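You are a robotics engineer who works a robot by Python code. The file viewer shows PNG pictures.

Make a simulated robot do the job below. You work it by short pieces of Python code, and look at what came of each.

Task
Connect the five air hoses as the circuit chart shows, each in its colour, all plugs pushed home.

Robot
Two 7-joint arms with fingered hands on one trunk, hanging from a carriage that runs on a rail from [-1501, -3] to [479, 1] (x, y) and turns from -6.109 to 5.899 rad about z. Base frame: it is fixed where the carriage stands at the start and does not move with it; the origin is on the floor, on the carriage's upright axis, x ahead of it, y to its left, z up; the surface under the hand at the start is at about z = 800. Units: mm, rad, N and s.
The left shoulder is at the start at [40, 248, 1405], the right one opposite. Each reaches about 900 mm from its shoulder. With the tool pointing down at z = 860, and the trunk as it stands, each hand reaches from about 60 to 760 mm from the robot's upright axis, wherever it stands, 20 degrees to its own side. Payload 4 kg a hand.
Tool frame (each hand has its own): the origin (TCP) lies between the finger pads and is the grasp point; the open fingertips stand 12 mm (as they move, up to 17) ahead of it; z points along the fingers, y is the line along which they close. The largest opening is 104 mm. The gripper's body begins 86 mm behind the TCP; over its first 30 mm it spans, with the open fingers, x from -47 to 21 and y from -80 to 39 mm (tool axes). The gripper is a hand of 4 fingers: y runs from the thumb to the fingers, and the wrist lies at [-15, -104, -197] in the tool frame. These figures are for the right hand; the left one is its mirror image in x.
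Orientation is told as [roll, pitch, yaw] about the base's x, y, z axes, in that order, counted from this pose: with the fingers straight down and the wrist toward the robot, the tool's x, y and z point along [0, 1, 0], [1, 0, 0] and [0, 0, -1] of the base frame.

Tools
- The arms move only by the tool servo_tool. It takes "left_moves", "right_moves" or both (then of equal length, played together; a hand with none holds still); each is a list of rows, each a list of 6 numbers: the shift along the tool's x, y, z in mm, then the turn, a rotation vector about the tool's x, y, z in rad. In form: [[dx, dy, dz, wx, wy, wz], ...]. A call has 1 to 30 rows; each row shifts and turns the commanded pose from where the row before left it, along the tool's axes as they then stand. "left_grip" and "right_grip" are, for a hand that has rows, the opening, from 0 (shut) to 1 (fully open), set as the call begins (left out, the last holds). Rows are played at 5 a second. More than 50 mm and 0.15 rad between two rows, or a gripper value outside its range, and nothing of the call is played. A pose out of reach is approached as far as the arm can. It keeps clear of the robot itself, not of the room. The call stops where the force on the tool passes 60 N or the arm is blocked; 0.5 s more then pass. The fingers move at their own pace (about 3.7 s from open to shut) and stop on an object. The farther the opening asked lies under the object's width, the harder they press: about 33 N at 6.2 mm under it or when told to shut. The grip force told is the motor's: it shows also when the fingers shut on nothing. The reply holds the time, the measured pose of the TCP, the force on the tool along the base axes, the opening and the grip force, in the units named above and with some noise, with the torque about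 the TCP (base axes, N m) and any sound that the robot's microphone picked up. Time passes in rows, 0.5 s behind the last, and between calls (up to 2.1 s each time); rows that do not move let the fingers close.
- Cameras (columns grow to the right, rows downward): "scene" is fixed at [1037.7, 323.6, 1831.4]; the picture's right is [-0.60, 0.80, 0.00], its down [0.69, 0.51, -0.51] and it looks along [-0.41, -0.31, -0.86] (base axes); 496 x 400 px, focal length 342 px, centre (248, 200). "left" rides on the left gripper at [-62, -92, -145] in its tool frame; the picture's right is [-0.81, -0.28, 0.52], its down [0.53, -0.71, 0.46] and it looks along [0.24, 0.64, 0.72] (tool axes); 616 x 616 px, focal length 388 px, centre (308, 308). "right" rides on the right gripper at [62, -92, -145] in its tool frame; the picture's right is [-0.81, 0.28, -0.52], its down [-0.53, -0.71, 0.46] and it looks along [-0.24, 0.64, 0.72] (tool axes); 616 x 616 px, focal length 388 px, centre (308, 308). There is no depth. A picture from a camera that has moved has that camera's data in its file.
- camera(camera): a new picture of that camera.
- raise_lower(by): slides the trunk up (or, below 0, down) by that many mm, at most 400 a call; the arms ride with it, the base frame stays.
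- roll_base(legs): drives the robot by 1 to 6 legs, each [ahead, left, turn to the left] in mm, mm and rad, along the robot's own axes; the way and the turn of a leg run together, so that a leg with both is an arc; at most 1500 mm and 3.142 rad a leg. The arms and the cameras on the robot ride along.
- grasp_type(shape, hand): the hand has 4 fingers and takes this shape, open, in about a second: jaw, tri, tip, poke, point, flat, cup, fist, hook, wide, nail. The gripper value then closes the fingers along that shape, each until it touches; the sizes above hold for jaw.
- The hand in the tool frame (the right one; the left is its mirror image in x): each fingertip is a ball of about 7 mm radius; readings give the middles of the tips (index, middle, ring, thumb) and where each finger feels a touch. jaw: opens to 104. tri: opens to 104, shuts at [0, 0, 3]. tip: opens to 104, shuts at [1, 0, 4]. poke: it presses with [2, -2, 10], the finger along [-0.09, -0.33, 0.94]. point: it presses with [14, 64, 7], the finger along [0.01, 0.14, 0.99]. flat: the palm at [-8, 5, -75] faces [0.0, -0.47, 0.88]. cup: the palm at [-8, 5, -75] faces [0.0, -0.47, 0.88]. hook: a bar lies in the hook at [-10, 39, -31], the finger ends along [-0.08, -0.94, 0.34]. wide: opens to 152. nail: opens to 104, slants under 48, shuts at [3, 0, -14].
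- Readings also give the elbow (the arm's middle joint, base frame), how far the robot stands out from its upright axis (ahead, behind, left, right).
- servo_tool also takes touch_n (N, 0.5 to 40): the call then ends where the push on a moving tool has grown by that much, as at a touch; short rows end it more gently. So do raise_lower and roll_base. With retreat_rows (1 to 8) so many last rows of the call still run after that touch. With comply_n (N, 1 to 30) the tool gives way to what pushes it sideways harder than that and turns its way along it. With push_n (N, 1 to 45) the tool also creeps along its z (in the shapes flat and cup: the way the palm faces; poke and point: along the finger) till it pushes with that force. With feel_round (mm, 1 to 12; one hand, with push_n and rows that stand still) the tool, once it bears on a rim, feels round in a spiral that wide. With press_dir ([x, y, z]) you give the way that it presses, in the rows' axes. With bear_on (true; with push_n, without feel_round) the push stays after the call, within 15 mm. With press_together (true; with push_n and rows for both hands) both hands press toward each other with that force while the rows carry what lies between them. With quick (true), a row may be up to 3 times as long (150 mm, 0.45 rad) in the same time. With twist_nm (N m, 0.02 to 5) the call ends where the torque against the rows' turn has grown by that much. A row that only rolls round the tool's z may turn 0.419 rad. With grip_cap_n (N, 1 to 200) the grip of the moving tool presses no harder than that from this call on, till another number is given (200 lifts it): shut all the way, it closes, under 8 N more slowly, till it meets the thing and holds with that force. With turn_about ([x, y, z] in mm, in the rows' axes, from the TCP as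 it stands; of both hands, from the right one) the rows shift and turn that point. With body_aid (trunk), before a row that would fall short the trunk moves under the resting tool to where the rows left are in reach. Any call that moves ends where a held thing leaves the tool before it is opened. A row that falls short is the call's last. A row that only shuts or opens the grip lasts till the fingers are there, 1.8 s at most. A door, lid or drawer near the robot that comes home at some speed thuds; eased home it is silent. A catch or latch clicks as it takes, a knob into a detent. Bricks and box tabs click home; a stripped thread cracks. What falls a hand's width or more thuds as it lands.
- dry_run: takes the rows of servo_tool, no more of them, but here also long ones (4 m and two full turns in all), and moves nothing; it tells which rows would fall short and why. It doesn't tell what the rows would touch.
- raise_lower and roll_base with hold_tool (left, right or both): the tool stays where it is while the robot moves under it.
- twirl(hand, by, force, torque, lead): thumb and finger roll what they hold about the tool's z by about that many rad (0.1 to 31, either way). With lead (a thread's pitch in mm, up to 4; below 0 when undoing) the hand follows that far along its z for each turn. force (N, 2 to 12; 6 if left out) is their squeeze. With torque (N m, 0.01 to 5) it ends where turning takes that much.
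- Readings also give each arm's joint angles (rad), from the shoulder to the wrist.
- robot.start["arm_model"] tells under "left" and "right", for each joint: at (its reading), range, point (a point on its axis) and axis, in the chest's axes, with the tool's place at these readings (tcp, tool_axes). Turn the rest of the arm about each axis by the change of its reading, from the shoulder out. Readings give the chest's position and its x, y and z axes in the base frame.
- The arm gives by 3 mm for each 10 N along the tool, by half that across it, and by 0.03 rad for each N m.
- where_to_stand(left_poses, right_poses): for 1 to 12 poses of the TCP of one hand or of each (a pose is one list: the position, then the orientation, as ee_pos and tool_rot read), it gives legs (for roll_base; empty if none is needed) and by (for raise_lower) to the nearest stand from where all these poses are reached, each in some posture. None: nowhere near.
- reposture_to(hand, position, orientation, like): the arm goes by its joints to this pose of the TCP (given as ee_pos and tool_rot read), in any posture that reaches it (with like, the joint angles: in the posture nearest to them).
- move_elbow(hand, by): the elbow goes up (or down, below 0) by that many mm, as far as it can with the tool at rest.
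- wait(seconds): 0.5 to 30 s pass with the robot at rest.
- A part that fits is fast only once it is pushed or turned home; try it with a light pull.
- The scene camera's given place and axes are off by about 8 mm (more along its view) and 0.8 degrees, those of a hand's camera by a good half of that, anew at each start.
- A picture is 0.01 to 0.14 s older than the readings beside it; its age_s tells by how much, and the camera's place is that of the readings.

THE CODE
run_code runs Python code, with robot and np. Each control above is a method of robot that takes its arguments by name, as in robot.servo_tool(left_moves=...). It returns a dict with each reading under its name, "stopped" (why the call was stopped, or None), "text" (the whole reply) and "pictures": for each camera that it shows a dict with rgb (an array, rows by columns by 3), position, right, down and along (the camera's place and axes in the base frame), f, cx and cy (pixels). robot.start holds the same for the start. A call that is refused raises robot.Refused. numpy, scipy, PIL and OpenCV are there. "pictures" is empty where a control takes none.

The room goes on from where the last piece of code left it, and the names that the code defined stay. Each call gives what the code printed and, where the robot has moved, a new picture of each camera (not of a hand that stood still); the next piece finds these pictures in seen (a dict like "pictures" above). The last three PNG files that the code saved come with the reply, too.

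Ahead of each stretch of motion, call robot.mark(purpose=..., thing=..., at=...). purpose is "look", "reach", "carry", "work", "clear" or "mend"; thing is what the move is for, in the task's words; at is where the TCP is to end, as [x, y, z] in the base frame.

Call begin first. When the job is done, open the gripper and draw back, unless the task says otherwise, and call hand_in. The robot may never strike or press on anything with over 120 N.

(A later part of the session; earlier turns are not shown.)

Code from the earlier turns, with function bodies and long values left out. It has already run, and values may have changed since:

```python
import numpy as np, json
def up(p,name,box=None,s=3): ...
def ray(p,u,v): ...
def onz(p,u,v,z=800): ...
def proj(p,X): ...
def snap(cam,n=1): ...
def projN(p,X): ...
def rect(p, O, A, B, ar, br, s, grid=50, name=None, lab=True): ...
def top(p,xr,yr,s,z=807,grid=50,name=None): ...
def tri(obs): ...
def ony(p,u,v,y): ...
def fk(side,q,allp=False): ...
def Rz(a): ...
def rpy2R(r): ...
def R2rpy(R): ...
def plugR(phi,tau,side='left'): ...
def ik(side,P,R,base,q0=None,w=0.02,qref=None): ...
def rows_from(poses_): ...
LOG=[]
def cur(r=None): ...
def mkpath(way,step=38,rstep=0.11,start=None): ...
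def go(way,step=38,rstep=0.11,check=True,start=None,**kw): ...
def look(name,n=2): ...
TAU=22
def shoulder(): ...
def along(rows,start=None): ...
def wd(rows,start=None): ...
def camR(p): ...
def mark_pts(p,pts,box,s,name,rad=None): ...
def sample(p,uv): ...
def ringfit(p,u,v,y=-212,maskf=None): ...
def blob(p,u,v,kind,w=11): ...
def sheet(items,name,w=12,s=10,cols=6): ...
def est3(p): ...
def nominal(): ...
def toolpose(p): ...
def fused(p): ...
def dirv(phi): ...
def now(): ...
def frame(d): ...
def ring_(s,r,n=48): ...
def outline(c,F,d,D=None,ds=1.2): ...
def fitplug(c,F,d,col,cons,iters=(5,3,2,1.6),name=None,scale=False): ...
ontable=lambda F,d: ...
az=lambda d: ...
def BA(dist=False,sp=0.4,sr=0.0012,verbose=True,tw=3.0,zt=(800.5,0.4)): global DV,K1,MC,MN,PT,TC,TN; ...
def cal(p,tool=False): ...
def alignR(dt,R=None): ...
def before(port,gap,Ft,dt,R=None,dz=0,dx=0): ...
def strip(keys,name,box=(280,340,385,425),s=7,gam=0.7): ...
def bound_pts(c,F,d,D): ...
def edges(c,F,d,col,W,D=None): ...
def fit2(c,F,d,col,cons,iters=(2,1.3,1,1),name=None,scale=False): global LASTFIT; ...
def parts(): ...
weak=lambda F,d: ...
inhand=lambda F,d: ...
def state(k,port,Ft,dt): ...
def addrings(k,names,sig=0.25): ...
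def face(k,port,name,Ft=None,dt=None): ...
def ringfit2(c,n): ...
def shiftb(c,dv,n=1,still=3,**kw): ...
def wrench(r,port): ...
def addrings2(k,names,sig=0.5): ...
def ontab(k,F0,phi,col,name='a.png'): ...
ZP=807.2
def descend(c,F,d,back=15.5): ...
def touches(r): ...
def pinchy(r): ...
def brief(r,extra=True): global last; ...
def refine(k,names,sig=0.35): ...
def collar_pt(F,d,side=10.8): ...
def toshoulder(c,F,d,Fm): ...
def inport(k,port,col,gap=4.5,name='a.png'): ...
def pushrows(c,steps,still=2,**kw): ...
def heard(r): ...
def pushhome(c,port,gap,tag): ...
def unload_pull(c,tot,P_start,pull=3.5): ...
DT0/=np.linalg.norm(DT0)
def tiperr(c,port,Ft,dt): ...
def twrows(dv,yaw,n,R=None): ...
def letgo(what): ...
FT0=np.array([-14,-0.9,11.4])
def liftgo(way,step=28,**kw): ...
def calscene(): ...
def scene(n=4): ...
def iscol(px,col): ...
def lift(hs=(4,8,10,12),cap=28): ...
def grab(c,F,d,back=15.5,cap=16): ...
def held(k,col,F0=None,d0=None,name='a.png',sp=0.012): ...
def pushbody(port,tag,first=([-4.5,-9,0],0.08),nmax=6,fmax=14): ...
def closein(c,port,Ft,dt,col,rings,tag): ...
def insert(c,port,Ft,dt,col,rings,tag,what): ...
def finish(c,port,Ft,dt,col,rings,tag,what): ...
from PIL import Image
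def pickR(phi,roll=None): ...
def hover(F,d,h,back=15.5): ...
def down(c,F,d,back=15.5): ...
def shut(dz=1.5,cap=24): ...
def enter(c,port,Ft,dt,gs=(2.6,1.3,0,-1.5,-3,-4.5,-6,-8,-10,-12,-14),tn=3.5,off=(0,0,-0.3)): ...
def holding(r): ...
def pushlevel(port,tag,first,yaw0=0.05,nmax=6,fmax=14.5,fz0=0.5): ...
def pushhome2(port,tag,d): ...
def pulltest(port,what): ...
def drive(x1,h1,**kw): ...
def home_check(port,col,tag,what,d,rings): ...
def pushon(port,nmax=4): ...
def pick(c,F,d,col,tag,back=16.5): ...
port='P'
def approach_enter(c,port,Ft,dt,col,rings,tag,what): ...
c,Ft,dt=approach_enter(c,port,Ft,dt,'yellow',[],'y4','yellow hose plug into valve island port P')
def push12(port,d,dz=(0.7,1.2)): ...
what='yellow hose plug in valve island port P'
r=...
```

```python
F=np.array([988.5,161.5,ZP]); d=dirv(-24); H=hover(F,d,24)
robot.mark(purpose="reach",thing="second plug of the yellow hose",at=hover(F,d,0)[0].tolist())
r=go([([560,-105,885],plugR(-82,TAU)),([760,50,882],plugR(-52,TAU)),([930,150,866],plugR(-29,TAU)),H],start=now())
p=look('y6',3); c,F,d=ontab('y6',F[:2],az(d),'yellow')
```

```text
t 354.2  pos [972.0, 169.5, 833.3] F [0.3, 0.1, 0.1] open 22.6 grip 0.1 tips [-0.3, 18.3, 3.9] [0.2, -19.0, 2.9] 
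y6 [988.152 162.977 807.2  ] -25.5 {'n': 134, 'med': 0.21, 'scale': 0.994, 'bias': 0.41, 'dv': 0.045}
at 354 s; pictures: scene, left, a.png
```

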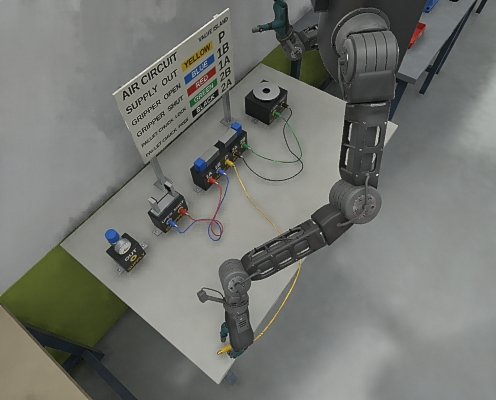

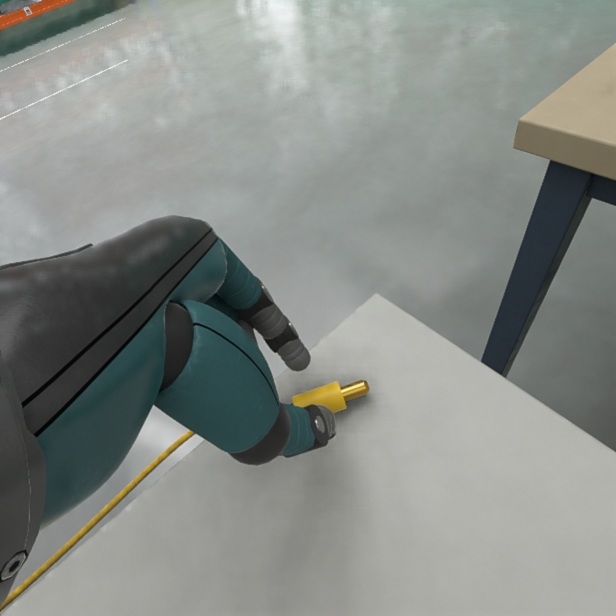

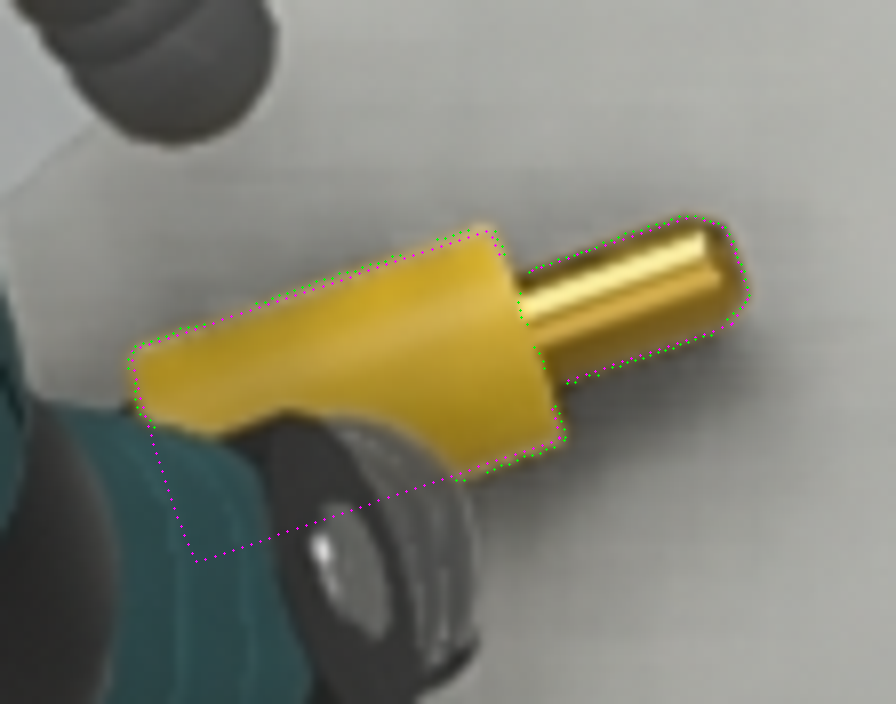

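```python
r=down(c,F,d,16.5); assert r['left_ee_pos'][2]<815.5
r=shut(3.2,24); t=r['left_fingertips']; assert abs(t[0][0]-t[3][0])<4 and holding(r)
port='OUT'; robot.mark(purpose="carry",thing="yellow hose plug to supply port OUT",at=before(PT[port],16,FT0,DT0)[0].tolist())
R=cur()[1]; r=brief(robot.servo_tool(left_moves=[list(R.T@np.array(s_,float))+[0,0,0] for s_ in ([0,0,4.5],[-1,-3,8],[-4,-9,10],[-6,-15,11])],left_grip=0,grip_cap_n=12)); assert holding(r)
look('y7',3); Ft,dt=held('y7','yellow',sp=0.005,name='b.png')
B=before(PT[port],16,Ft,dt)
r=go([([945,60,862],plugR(-48,TAU)),([942,-40,864],plugR(-74,TAU)),([949,-125,855],plugR(-88,TAU)),B],step=24,start=now())
p=look('y8',3); refine('y8',['OUT']); Ft,dt=held('y8','yellow',Ft,dt,sp=0.005); c=state('y8',port,Ft,dt)
```

```text
t 356.3 STOP stopped in row 8 (left hand): the force on the tool changed by as much as was asked; the commanded pose now li pos [971.1, 169.9, 812.9] F [-0.3, 0.7, 1.0] open 24.1 grip 0.0 tips [-0.3, 18.3, 3.9] [0.2, -19.0, 2.9] left_touch: [[5.6, 18.5, 10.1], -, -, -]
t 357.8  pos [972.2, 169.0, 811.3] F [-0.6, -0.1, 5.8] open 11.1 grip 23.9 tips [-0.5, 11.3, 3.8] [-0.1, -10.3, 2.0] left_mean force: [-0.93, -0.11, 5.32] | left_touch: [[0.2, 9.6, 3.2], -, -, [-0.3, -5.6, 3.4]]
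t 359.1  pos [959.8, 142.1, 842.0] F [0.2, -0.1, 0.3] open 10.3 grip 5.3 tips [-1.6, 13.1, 3.8] [0.3, -11.7, 2.8] left_touch: [[-0.7, 7.7, 5.6], -, -, [0.0, -5.2, 3.9]]
y7 Ft [-14.761   1.148  12.149] dt [-0.925  0.017  0.379] mid [-0.417  0.891  6.281] pitch 22.2 n 143 med 0.11 y0 0.98 scale at y0 1.003 bnd (9, -0.18)
t 362.7  pos [949.9, -169.9, 851.0] F [-0.1, -0.2, -0.3] open 11.1 grip 6.0 tips [0.8, 12.9, 3.8] [-1.0, -12.0, 2.6] left_touch: [[0.4, 8.1, 4.9], -, -, [0.0, -5.7, 4.1]]
  rings OUT[-2.7  0. ] dv [-0.488 -1.1    0.006]
y8 Ft [-15.252   1.226  11.046] dt [-0.926  0.044  0.375] mid [-0.899  0.542  5.235] pitch 22.0 n 132 med 0.1 y0 0.82 scale at y0 1.005 bnd (5, -0.4)
  tip-port [ 0.214 13.66   2.406] front-port [-0.223 28.753  2.371] dir [ 0.029 -1.     0.002]
at 363 s; pictures: scene, left, b.png, a.png
```

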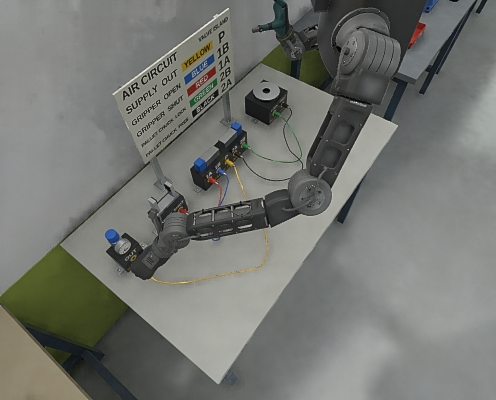

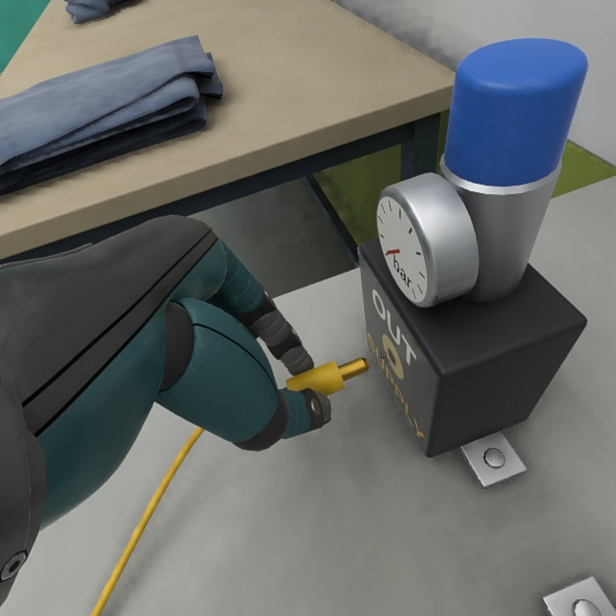

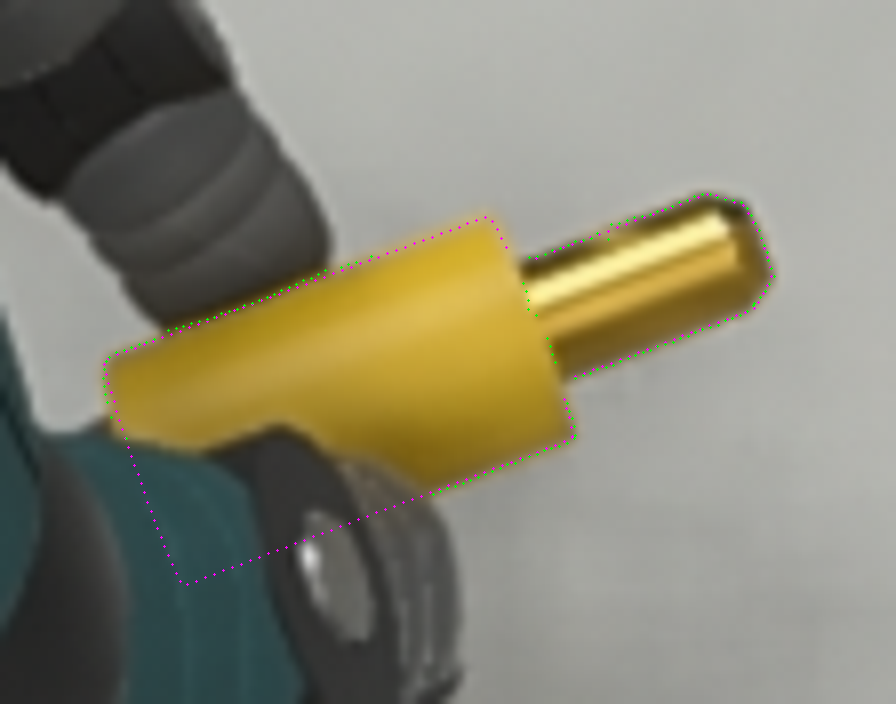

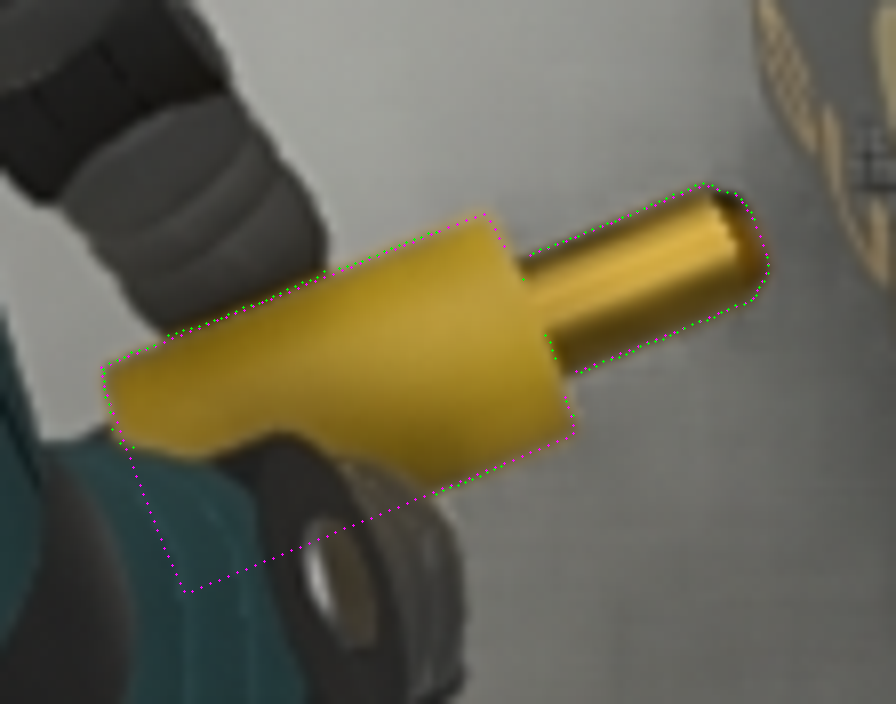

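```python
ray_=(Ft-TC)/np.linalg.norm(Ft-TC); Ft=Ft+0.55*ray_
c,Ft,dt=approach_enter(c,port,Ft,dt,'yellow',[],'y9','yellow hose plug into supply port OUT')
```

```text
t 363.5  pos [949.2, -179.2, 848.5] F [0.4, 0.1, -0.5] open 11.1 grip 5.4 tips [0.8, 12.9, 3.8] [-1.0, -12.0, 2.6] left_touch: [[-0.7, 7.7, 5.5], -, -, [0.1, -5.5, 4.3]]
  rings OUT[-1.4  0.7] dv [-0.024 -0.718  0.148]
y9a Ft [-15.534   1.012  10.714] dt [-0.927  0.041  0.372] mid [-1.161  0.377  4.947] pitch 21.8 n 83 med 0.13 y0 0.78 scale at y0 1.011 bnd (5, -0.11)
  tip-port [-0.603  4.872  0.219] front-port [-0.524 19.972  0.157] dir [-0.005 -1.     0.004]
t 365.8 STOP stopped in row 9 (left hand): the force on the tool changed by as much as was asked; the commanded pose now li pos [949.1, -189.0, 849.9] F [0.9, 1.0, -0.2] open 10.5 grip 9.1 tips [-1.4, 13.2, 4.1] [0.1, -10.6, 3.1] left_touch: [[-0.1, 8.5, 4.3], -, -, [1.1, -6.0, 3.1]]
  rings  dv [0. 0. 0.]
y9b Ft [-14.332   1.034  11.128] dt [-0.928  0.02   0.372] mid [0.049 0.719 5.357] pitch 21.9 n 78 med 0.09 y0 1.27 scale at y0 1.012 bnd (6, -0.18)
  tip-port [-0.31  -3.709 -0.205] front-port [ 0.019 11.388 -0.202] dir [-0.022 -1.    -0.   ]
at 366 s; pictures: scene, left, b.png, c.png
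```

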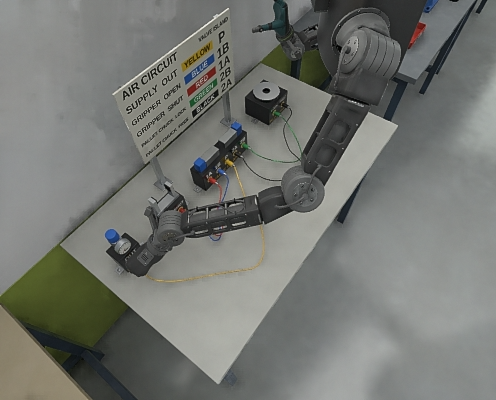

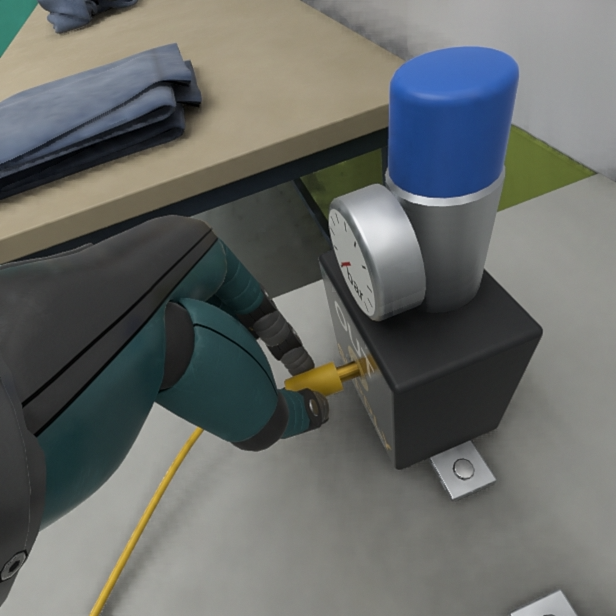

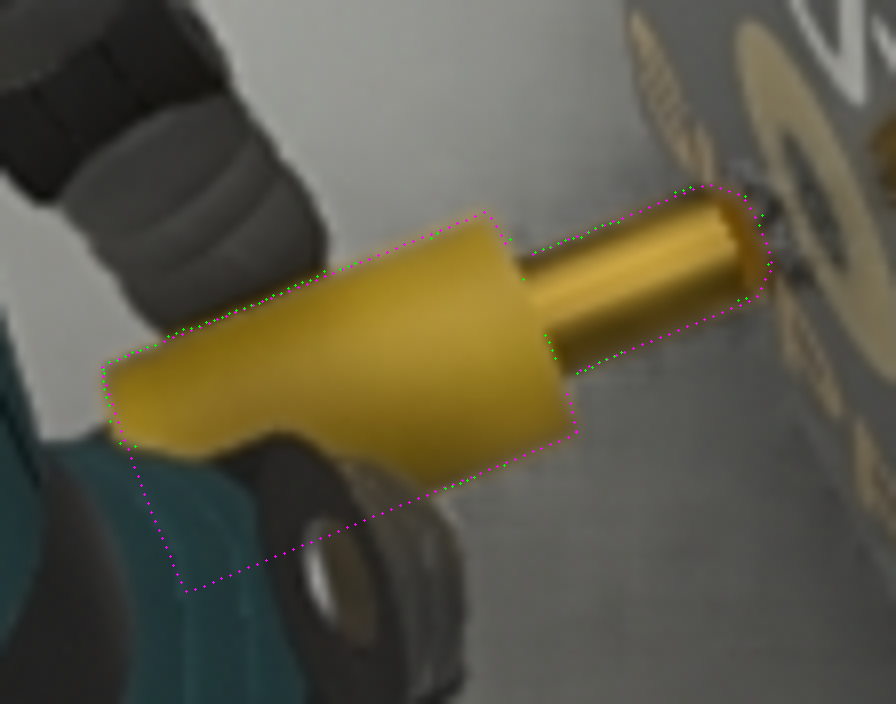

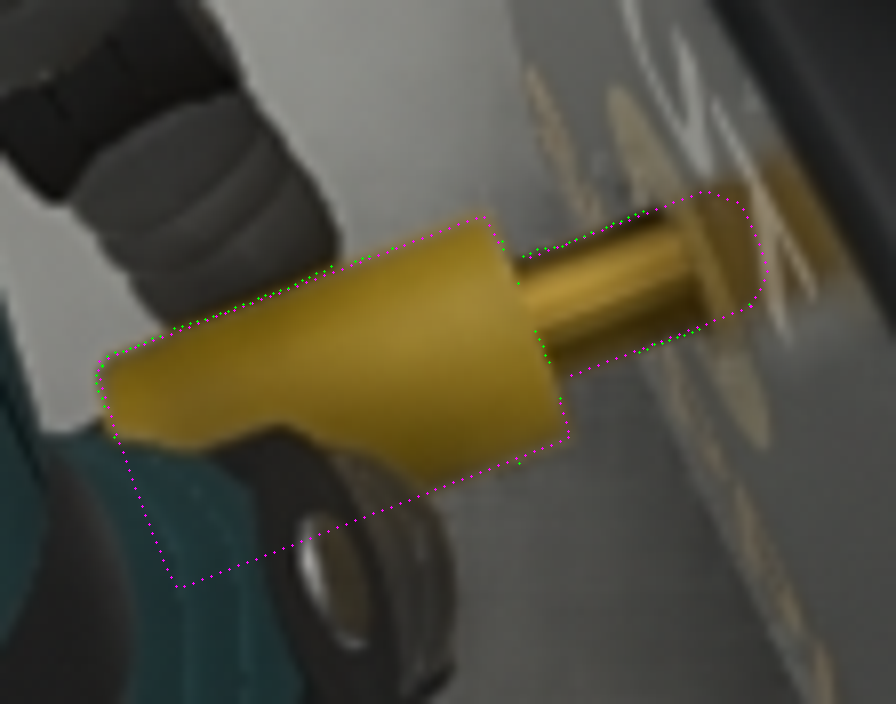

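```python
r=push12(port,c['R']@dt,dz=(0.6,1.0))
if not heard(r) and holding(r) and r['left_contact_force'][2]<2.2: r=pushon(port,3)
```

```text
t 366.9  pos [948.0, -193.5, 849.2] F [0.6, 3.3, -0.4] open 9.6 grip 19.4 tips [-0.8, 11.6, 3.2] [0.1, -10.6, 3.1] left_touch: [[-1.4, 8.7, 4.2], -, -, [0.8, -6.3, 2.5]]
    F [ 0.6  3.3 -0.4] M about hole [ 0.002 -0.008  0.016]
t 368.2  pos [949.0, -197.3, 850.2] F [0.4, 9.1, 0.1] open 8.4 grip 33.3 tips [-0.1, 13.1, 3.9] [1.5, -8.3, 1.9] left_touch: [[-0.5, 10.4, 3.9], -, -, [2.2, -3.2, 2.6]]
    F [0.4 9.1 0.1] M about hole [-0.011  0.002  0.022]
[ 947.701 -197.231  850.467]
t 368.8  pos [946.5, -198.2, 850.2] F [0.7, 11.7, 0.9] open 8.4 grip 33.4 tips [-0.1, 13.5, 3.7] [1.5, -8.3, 1.9] left_touch: [[0.2, 9.5, 4.2], -, -, [2.0, -4.1, 3.4]]
    F [ 0.7 11.7  0.9] M about hole [ 0.014 -0.023 -0.016]
    [ 946.203 -197.948  850.209]
t 369.3  pos [947.8, -199.1, 849.9] F [-0.5, 12.3, 1.8] open 8.4 grip 33.5 tips [-0.1, 13.5, 3.7] [1.5, -8.3, 1.9] left_touch: [[0.1, 8.6, 3.6], -, -, [2.1, -4.1, 2.7]]
    F [-0.5 12.3  1.8] M about hole [ 0.025 -0.019  0.028]
    [ 947.083 -198.421  849.533]
t 369.9  pos [945.5, -201.6, 850.4] F [1.6, 10.4, 0.7] open 8.4 grip 33.1 tips [-0.1, 13.5, 3.7] [1.5, -8.3, 1.6] left_touch: [[0.1, 9.8, 3.9], -, -, [1.0, -4.0, 3.1]] | heard: snap
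    F [ 1.6 10.4  0.7] M about hole [ 0.042 -0.017 -0.03 ]
    [ 945.71  -201.987  850.31 ]
at 370 s; pictures: scene, left
```

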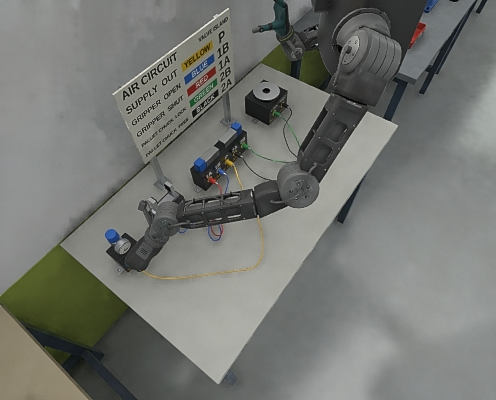

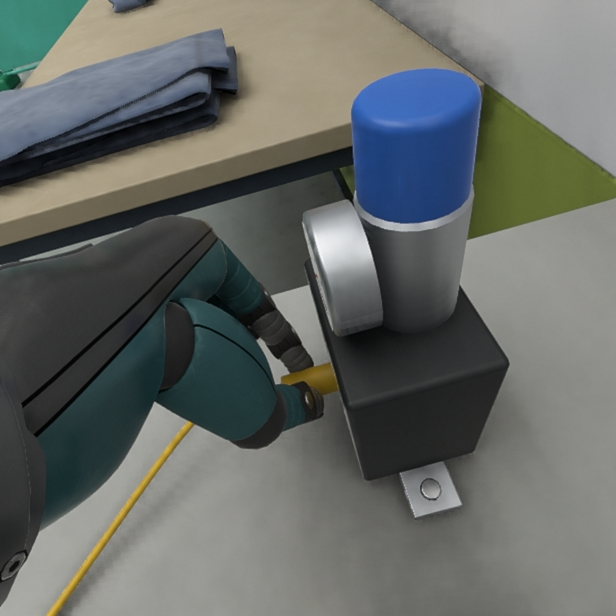

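```python
what='yellow hose plug in supply port OUT'
r=pulltest('OUT',what)
if r['left_mean force'][1]<-2.2:
    r=letgo(what); p=look('y10',3); inport('y10','OUT','yellow',gap=0.3)
```

```text
t 371.6  pos [946.3, -199.0, 849.9] F [0.6, -2.5, 0.3] open 8.3 grip 32.9 tips [-1.4, 14.2, 4.7] [-1.7, -8.3, 2.0] left_mean force: [0.03, -3.09, 0.97] | left_touch: [[-1.7, 10.6, 4.3], -, -, [-0.9, -3.9, 3.0]]
t 373.3  pos [948.8, -174.4, 874.9] F [-0.7, 0.5, 0.5] open 24.8 grip 0.0 tips [-0.2, 18.9, 3.7] [-0.5, -19.2, 3.4] 
y10 front-port [ 0.053 -0.244  0.026] dir [ 0.024 -1.     0.013] {'n': 47, 'med': 0.11, 'scale': 1.037, 'bias': 0.17, 'dv': 0.149}
at 373 s; pictures: scene, left, a.png
```

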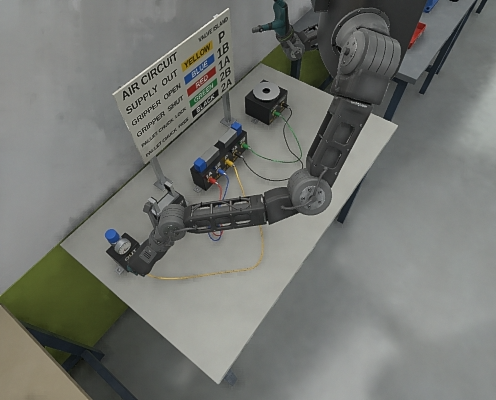

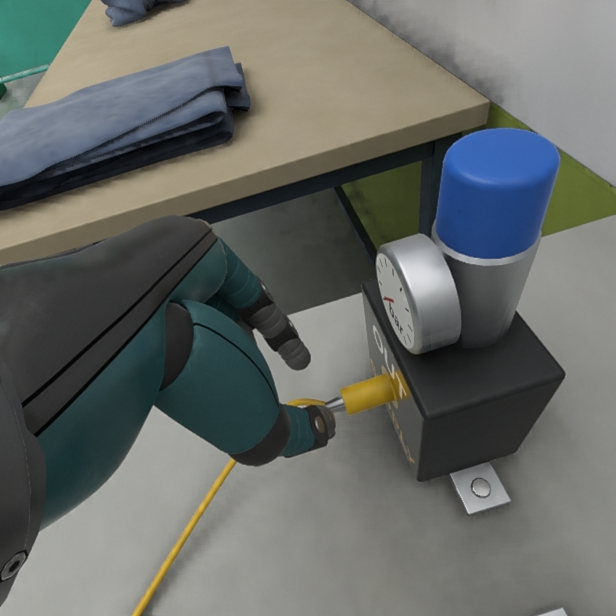

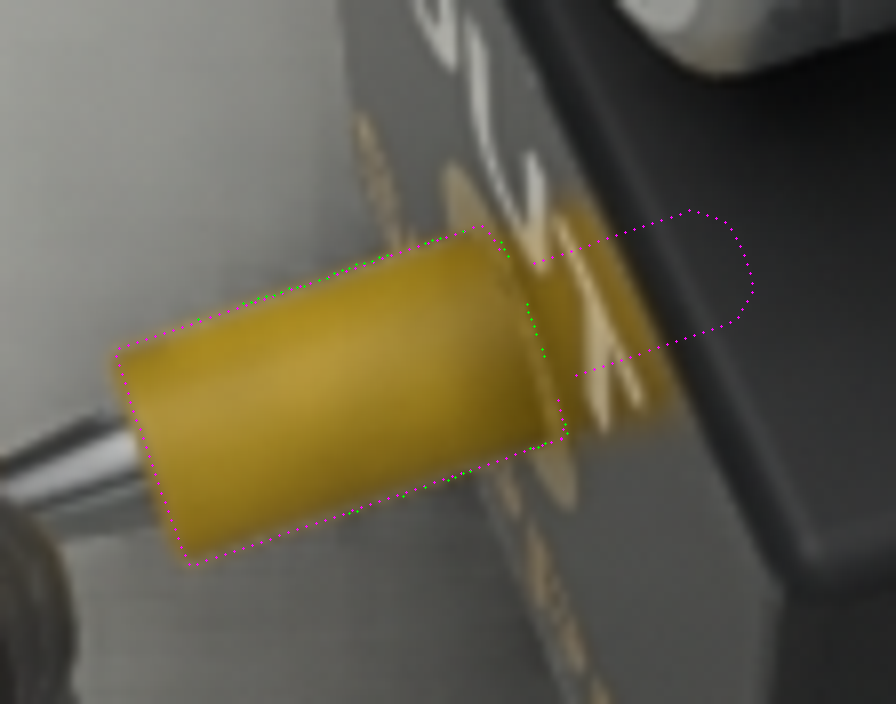

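```python
E=[860,40,980]
robot.mark(purpose="clear",thing="air hoses",at=E)
r=go([([930,-110,915],plugR(-90,TAU)),(E,plugR(-100,TAU))],start=now(),left_grip=1.0)
s=scene(); top(s,(20,1060),(-330,210),1.4,grid=100,name='a.png')
Image.fromarray(np.clip(s['rgb'],0,255).astype(np.uint8)).crop((95,0,315,290)).resize((1100,1450),Image.LANCZOS).save('b.png')
rect(s,[0,-218.7,0],[1,0,0],[0,0,1],(1020,60),(920,770),1.6,1000,'c.png');
```

```text
t 375.4  pos [860.8, 39.9, 979.8] F [-0.2, 0.4, -0.7] open 103.4 grip 0.1 tips [0.7, 58.1, 1.7] [0.4, -60.3, 1.9]
at 375 s; pictures: scene, left, a.png, b.png, c.png
```

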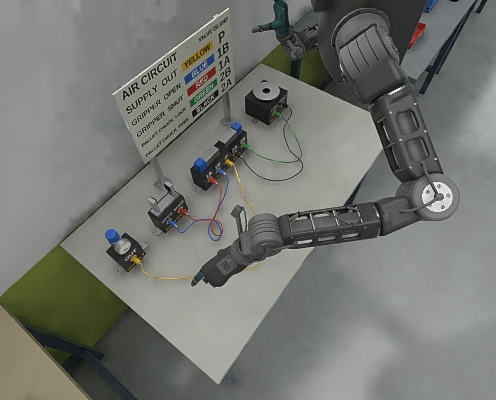

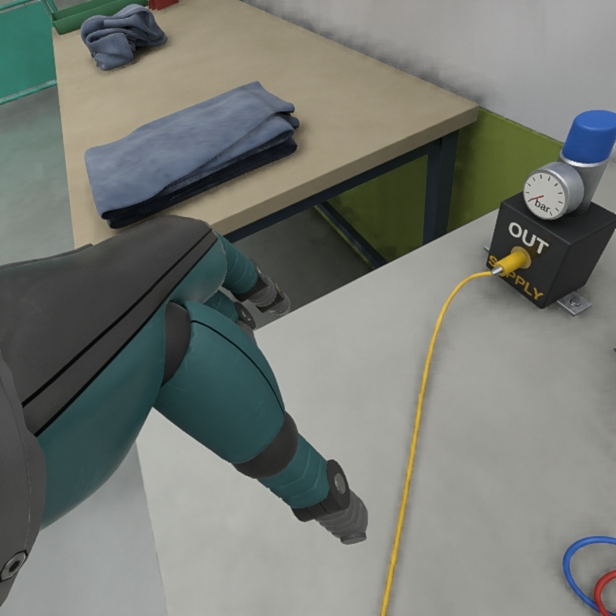

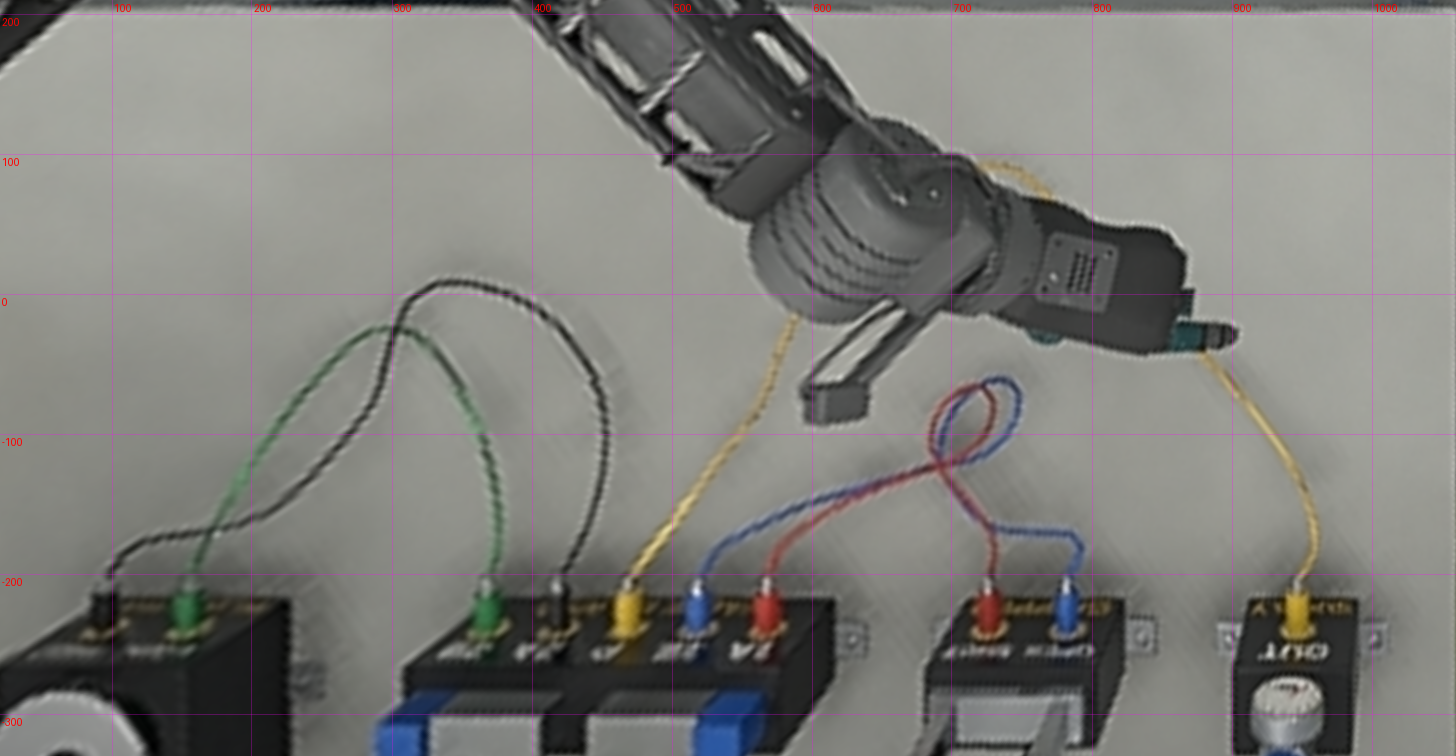

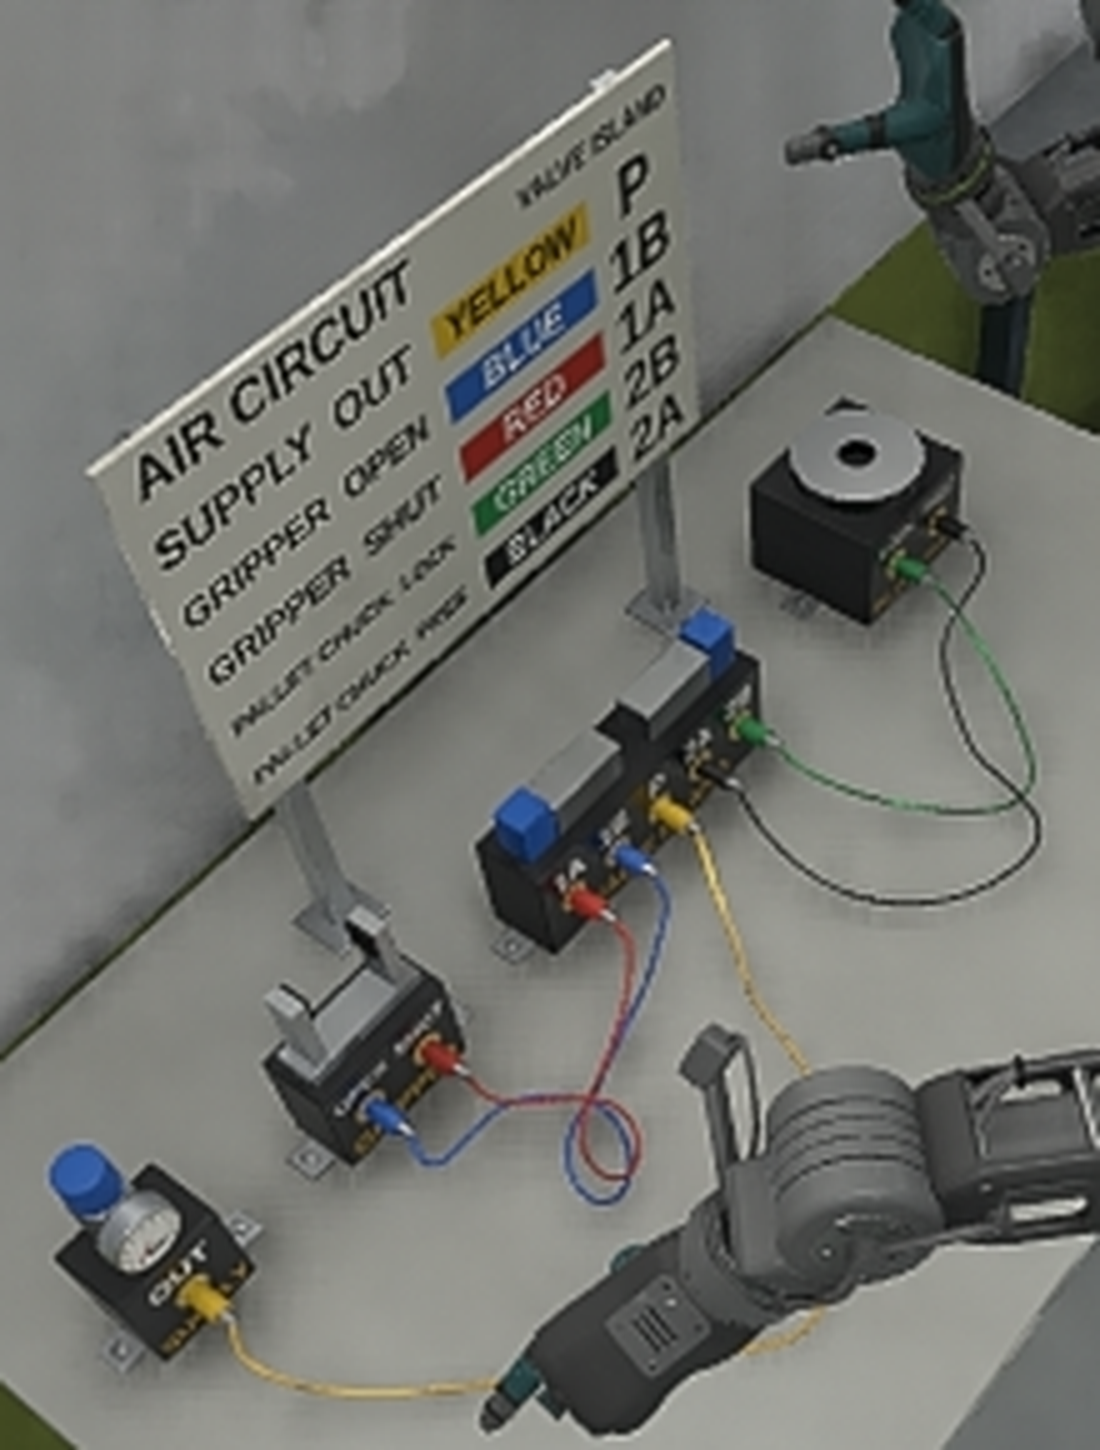

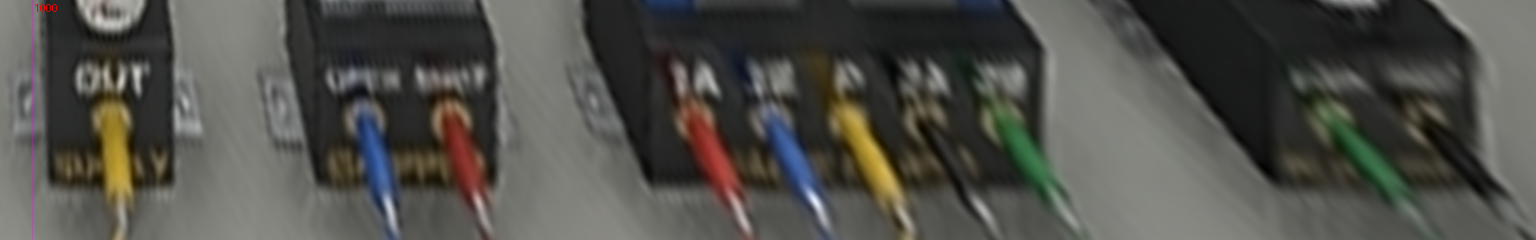

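```python
for r in LOG:
    if 'heard' in r['text']: print(r['t'],r['left_ee_pos'],[l for l in r['text'].split('\n') if 'heard' in l])
inport('r25','OPEN','blue',gap=0.3,name=None)
print('max force',max(np.linalg.norm(r['left_contact_force']) for r in LOG),max(np.linalg.norm(r['right_contact_force']) for r in LOG))
```

```text
84.1 [530.3, -188.2, 847.0] ['heard: snap']
119.4 [783.8, -186.4, 850.1] ['heard: snap']
141.5 [392.2, -203.0, 850.8] ['heard: snap']
161.4 [188.2, -203.8, 849.7] ['heard: snap']
223.7 [583.9, -202.3, 848.8] ['heard: snap']
251.3 [734.9, -201.8, 852.2] ['heard: snap']
291.7 [127.6, -204.1, 847.9] ['heard: snap']
319.2 [439.0, -203.1, 851.7] ['heard: snap']
346.6 [485.9, -203.6, 852.0] ['heard: snap']
369.9 [945.5, -201.6, 850.4] ['heard: snap']
r25 front-port [-0.171 -0.136 -0.132] dir [ 0.009 -1.     0.008] {'n': 101, 'med': 0.07, 'scale': 1.006, 'bias': 0.03, 'dv': 0.135}
max force 38.173420072086806 1.711724276862369
at 375 s; pictures: none, as the robot has not moved
```

Request:
hand_in()

```text
Handed in.
```

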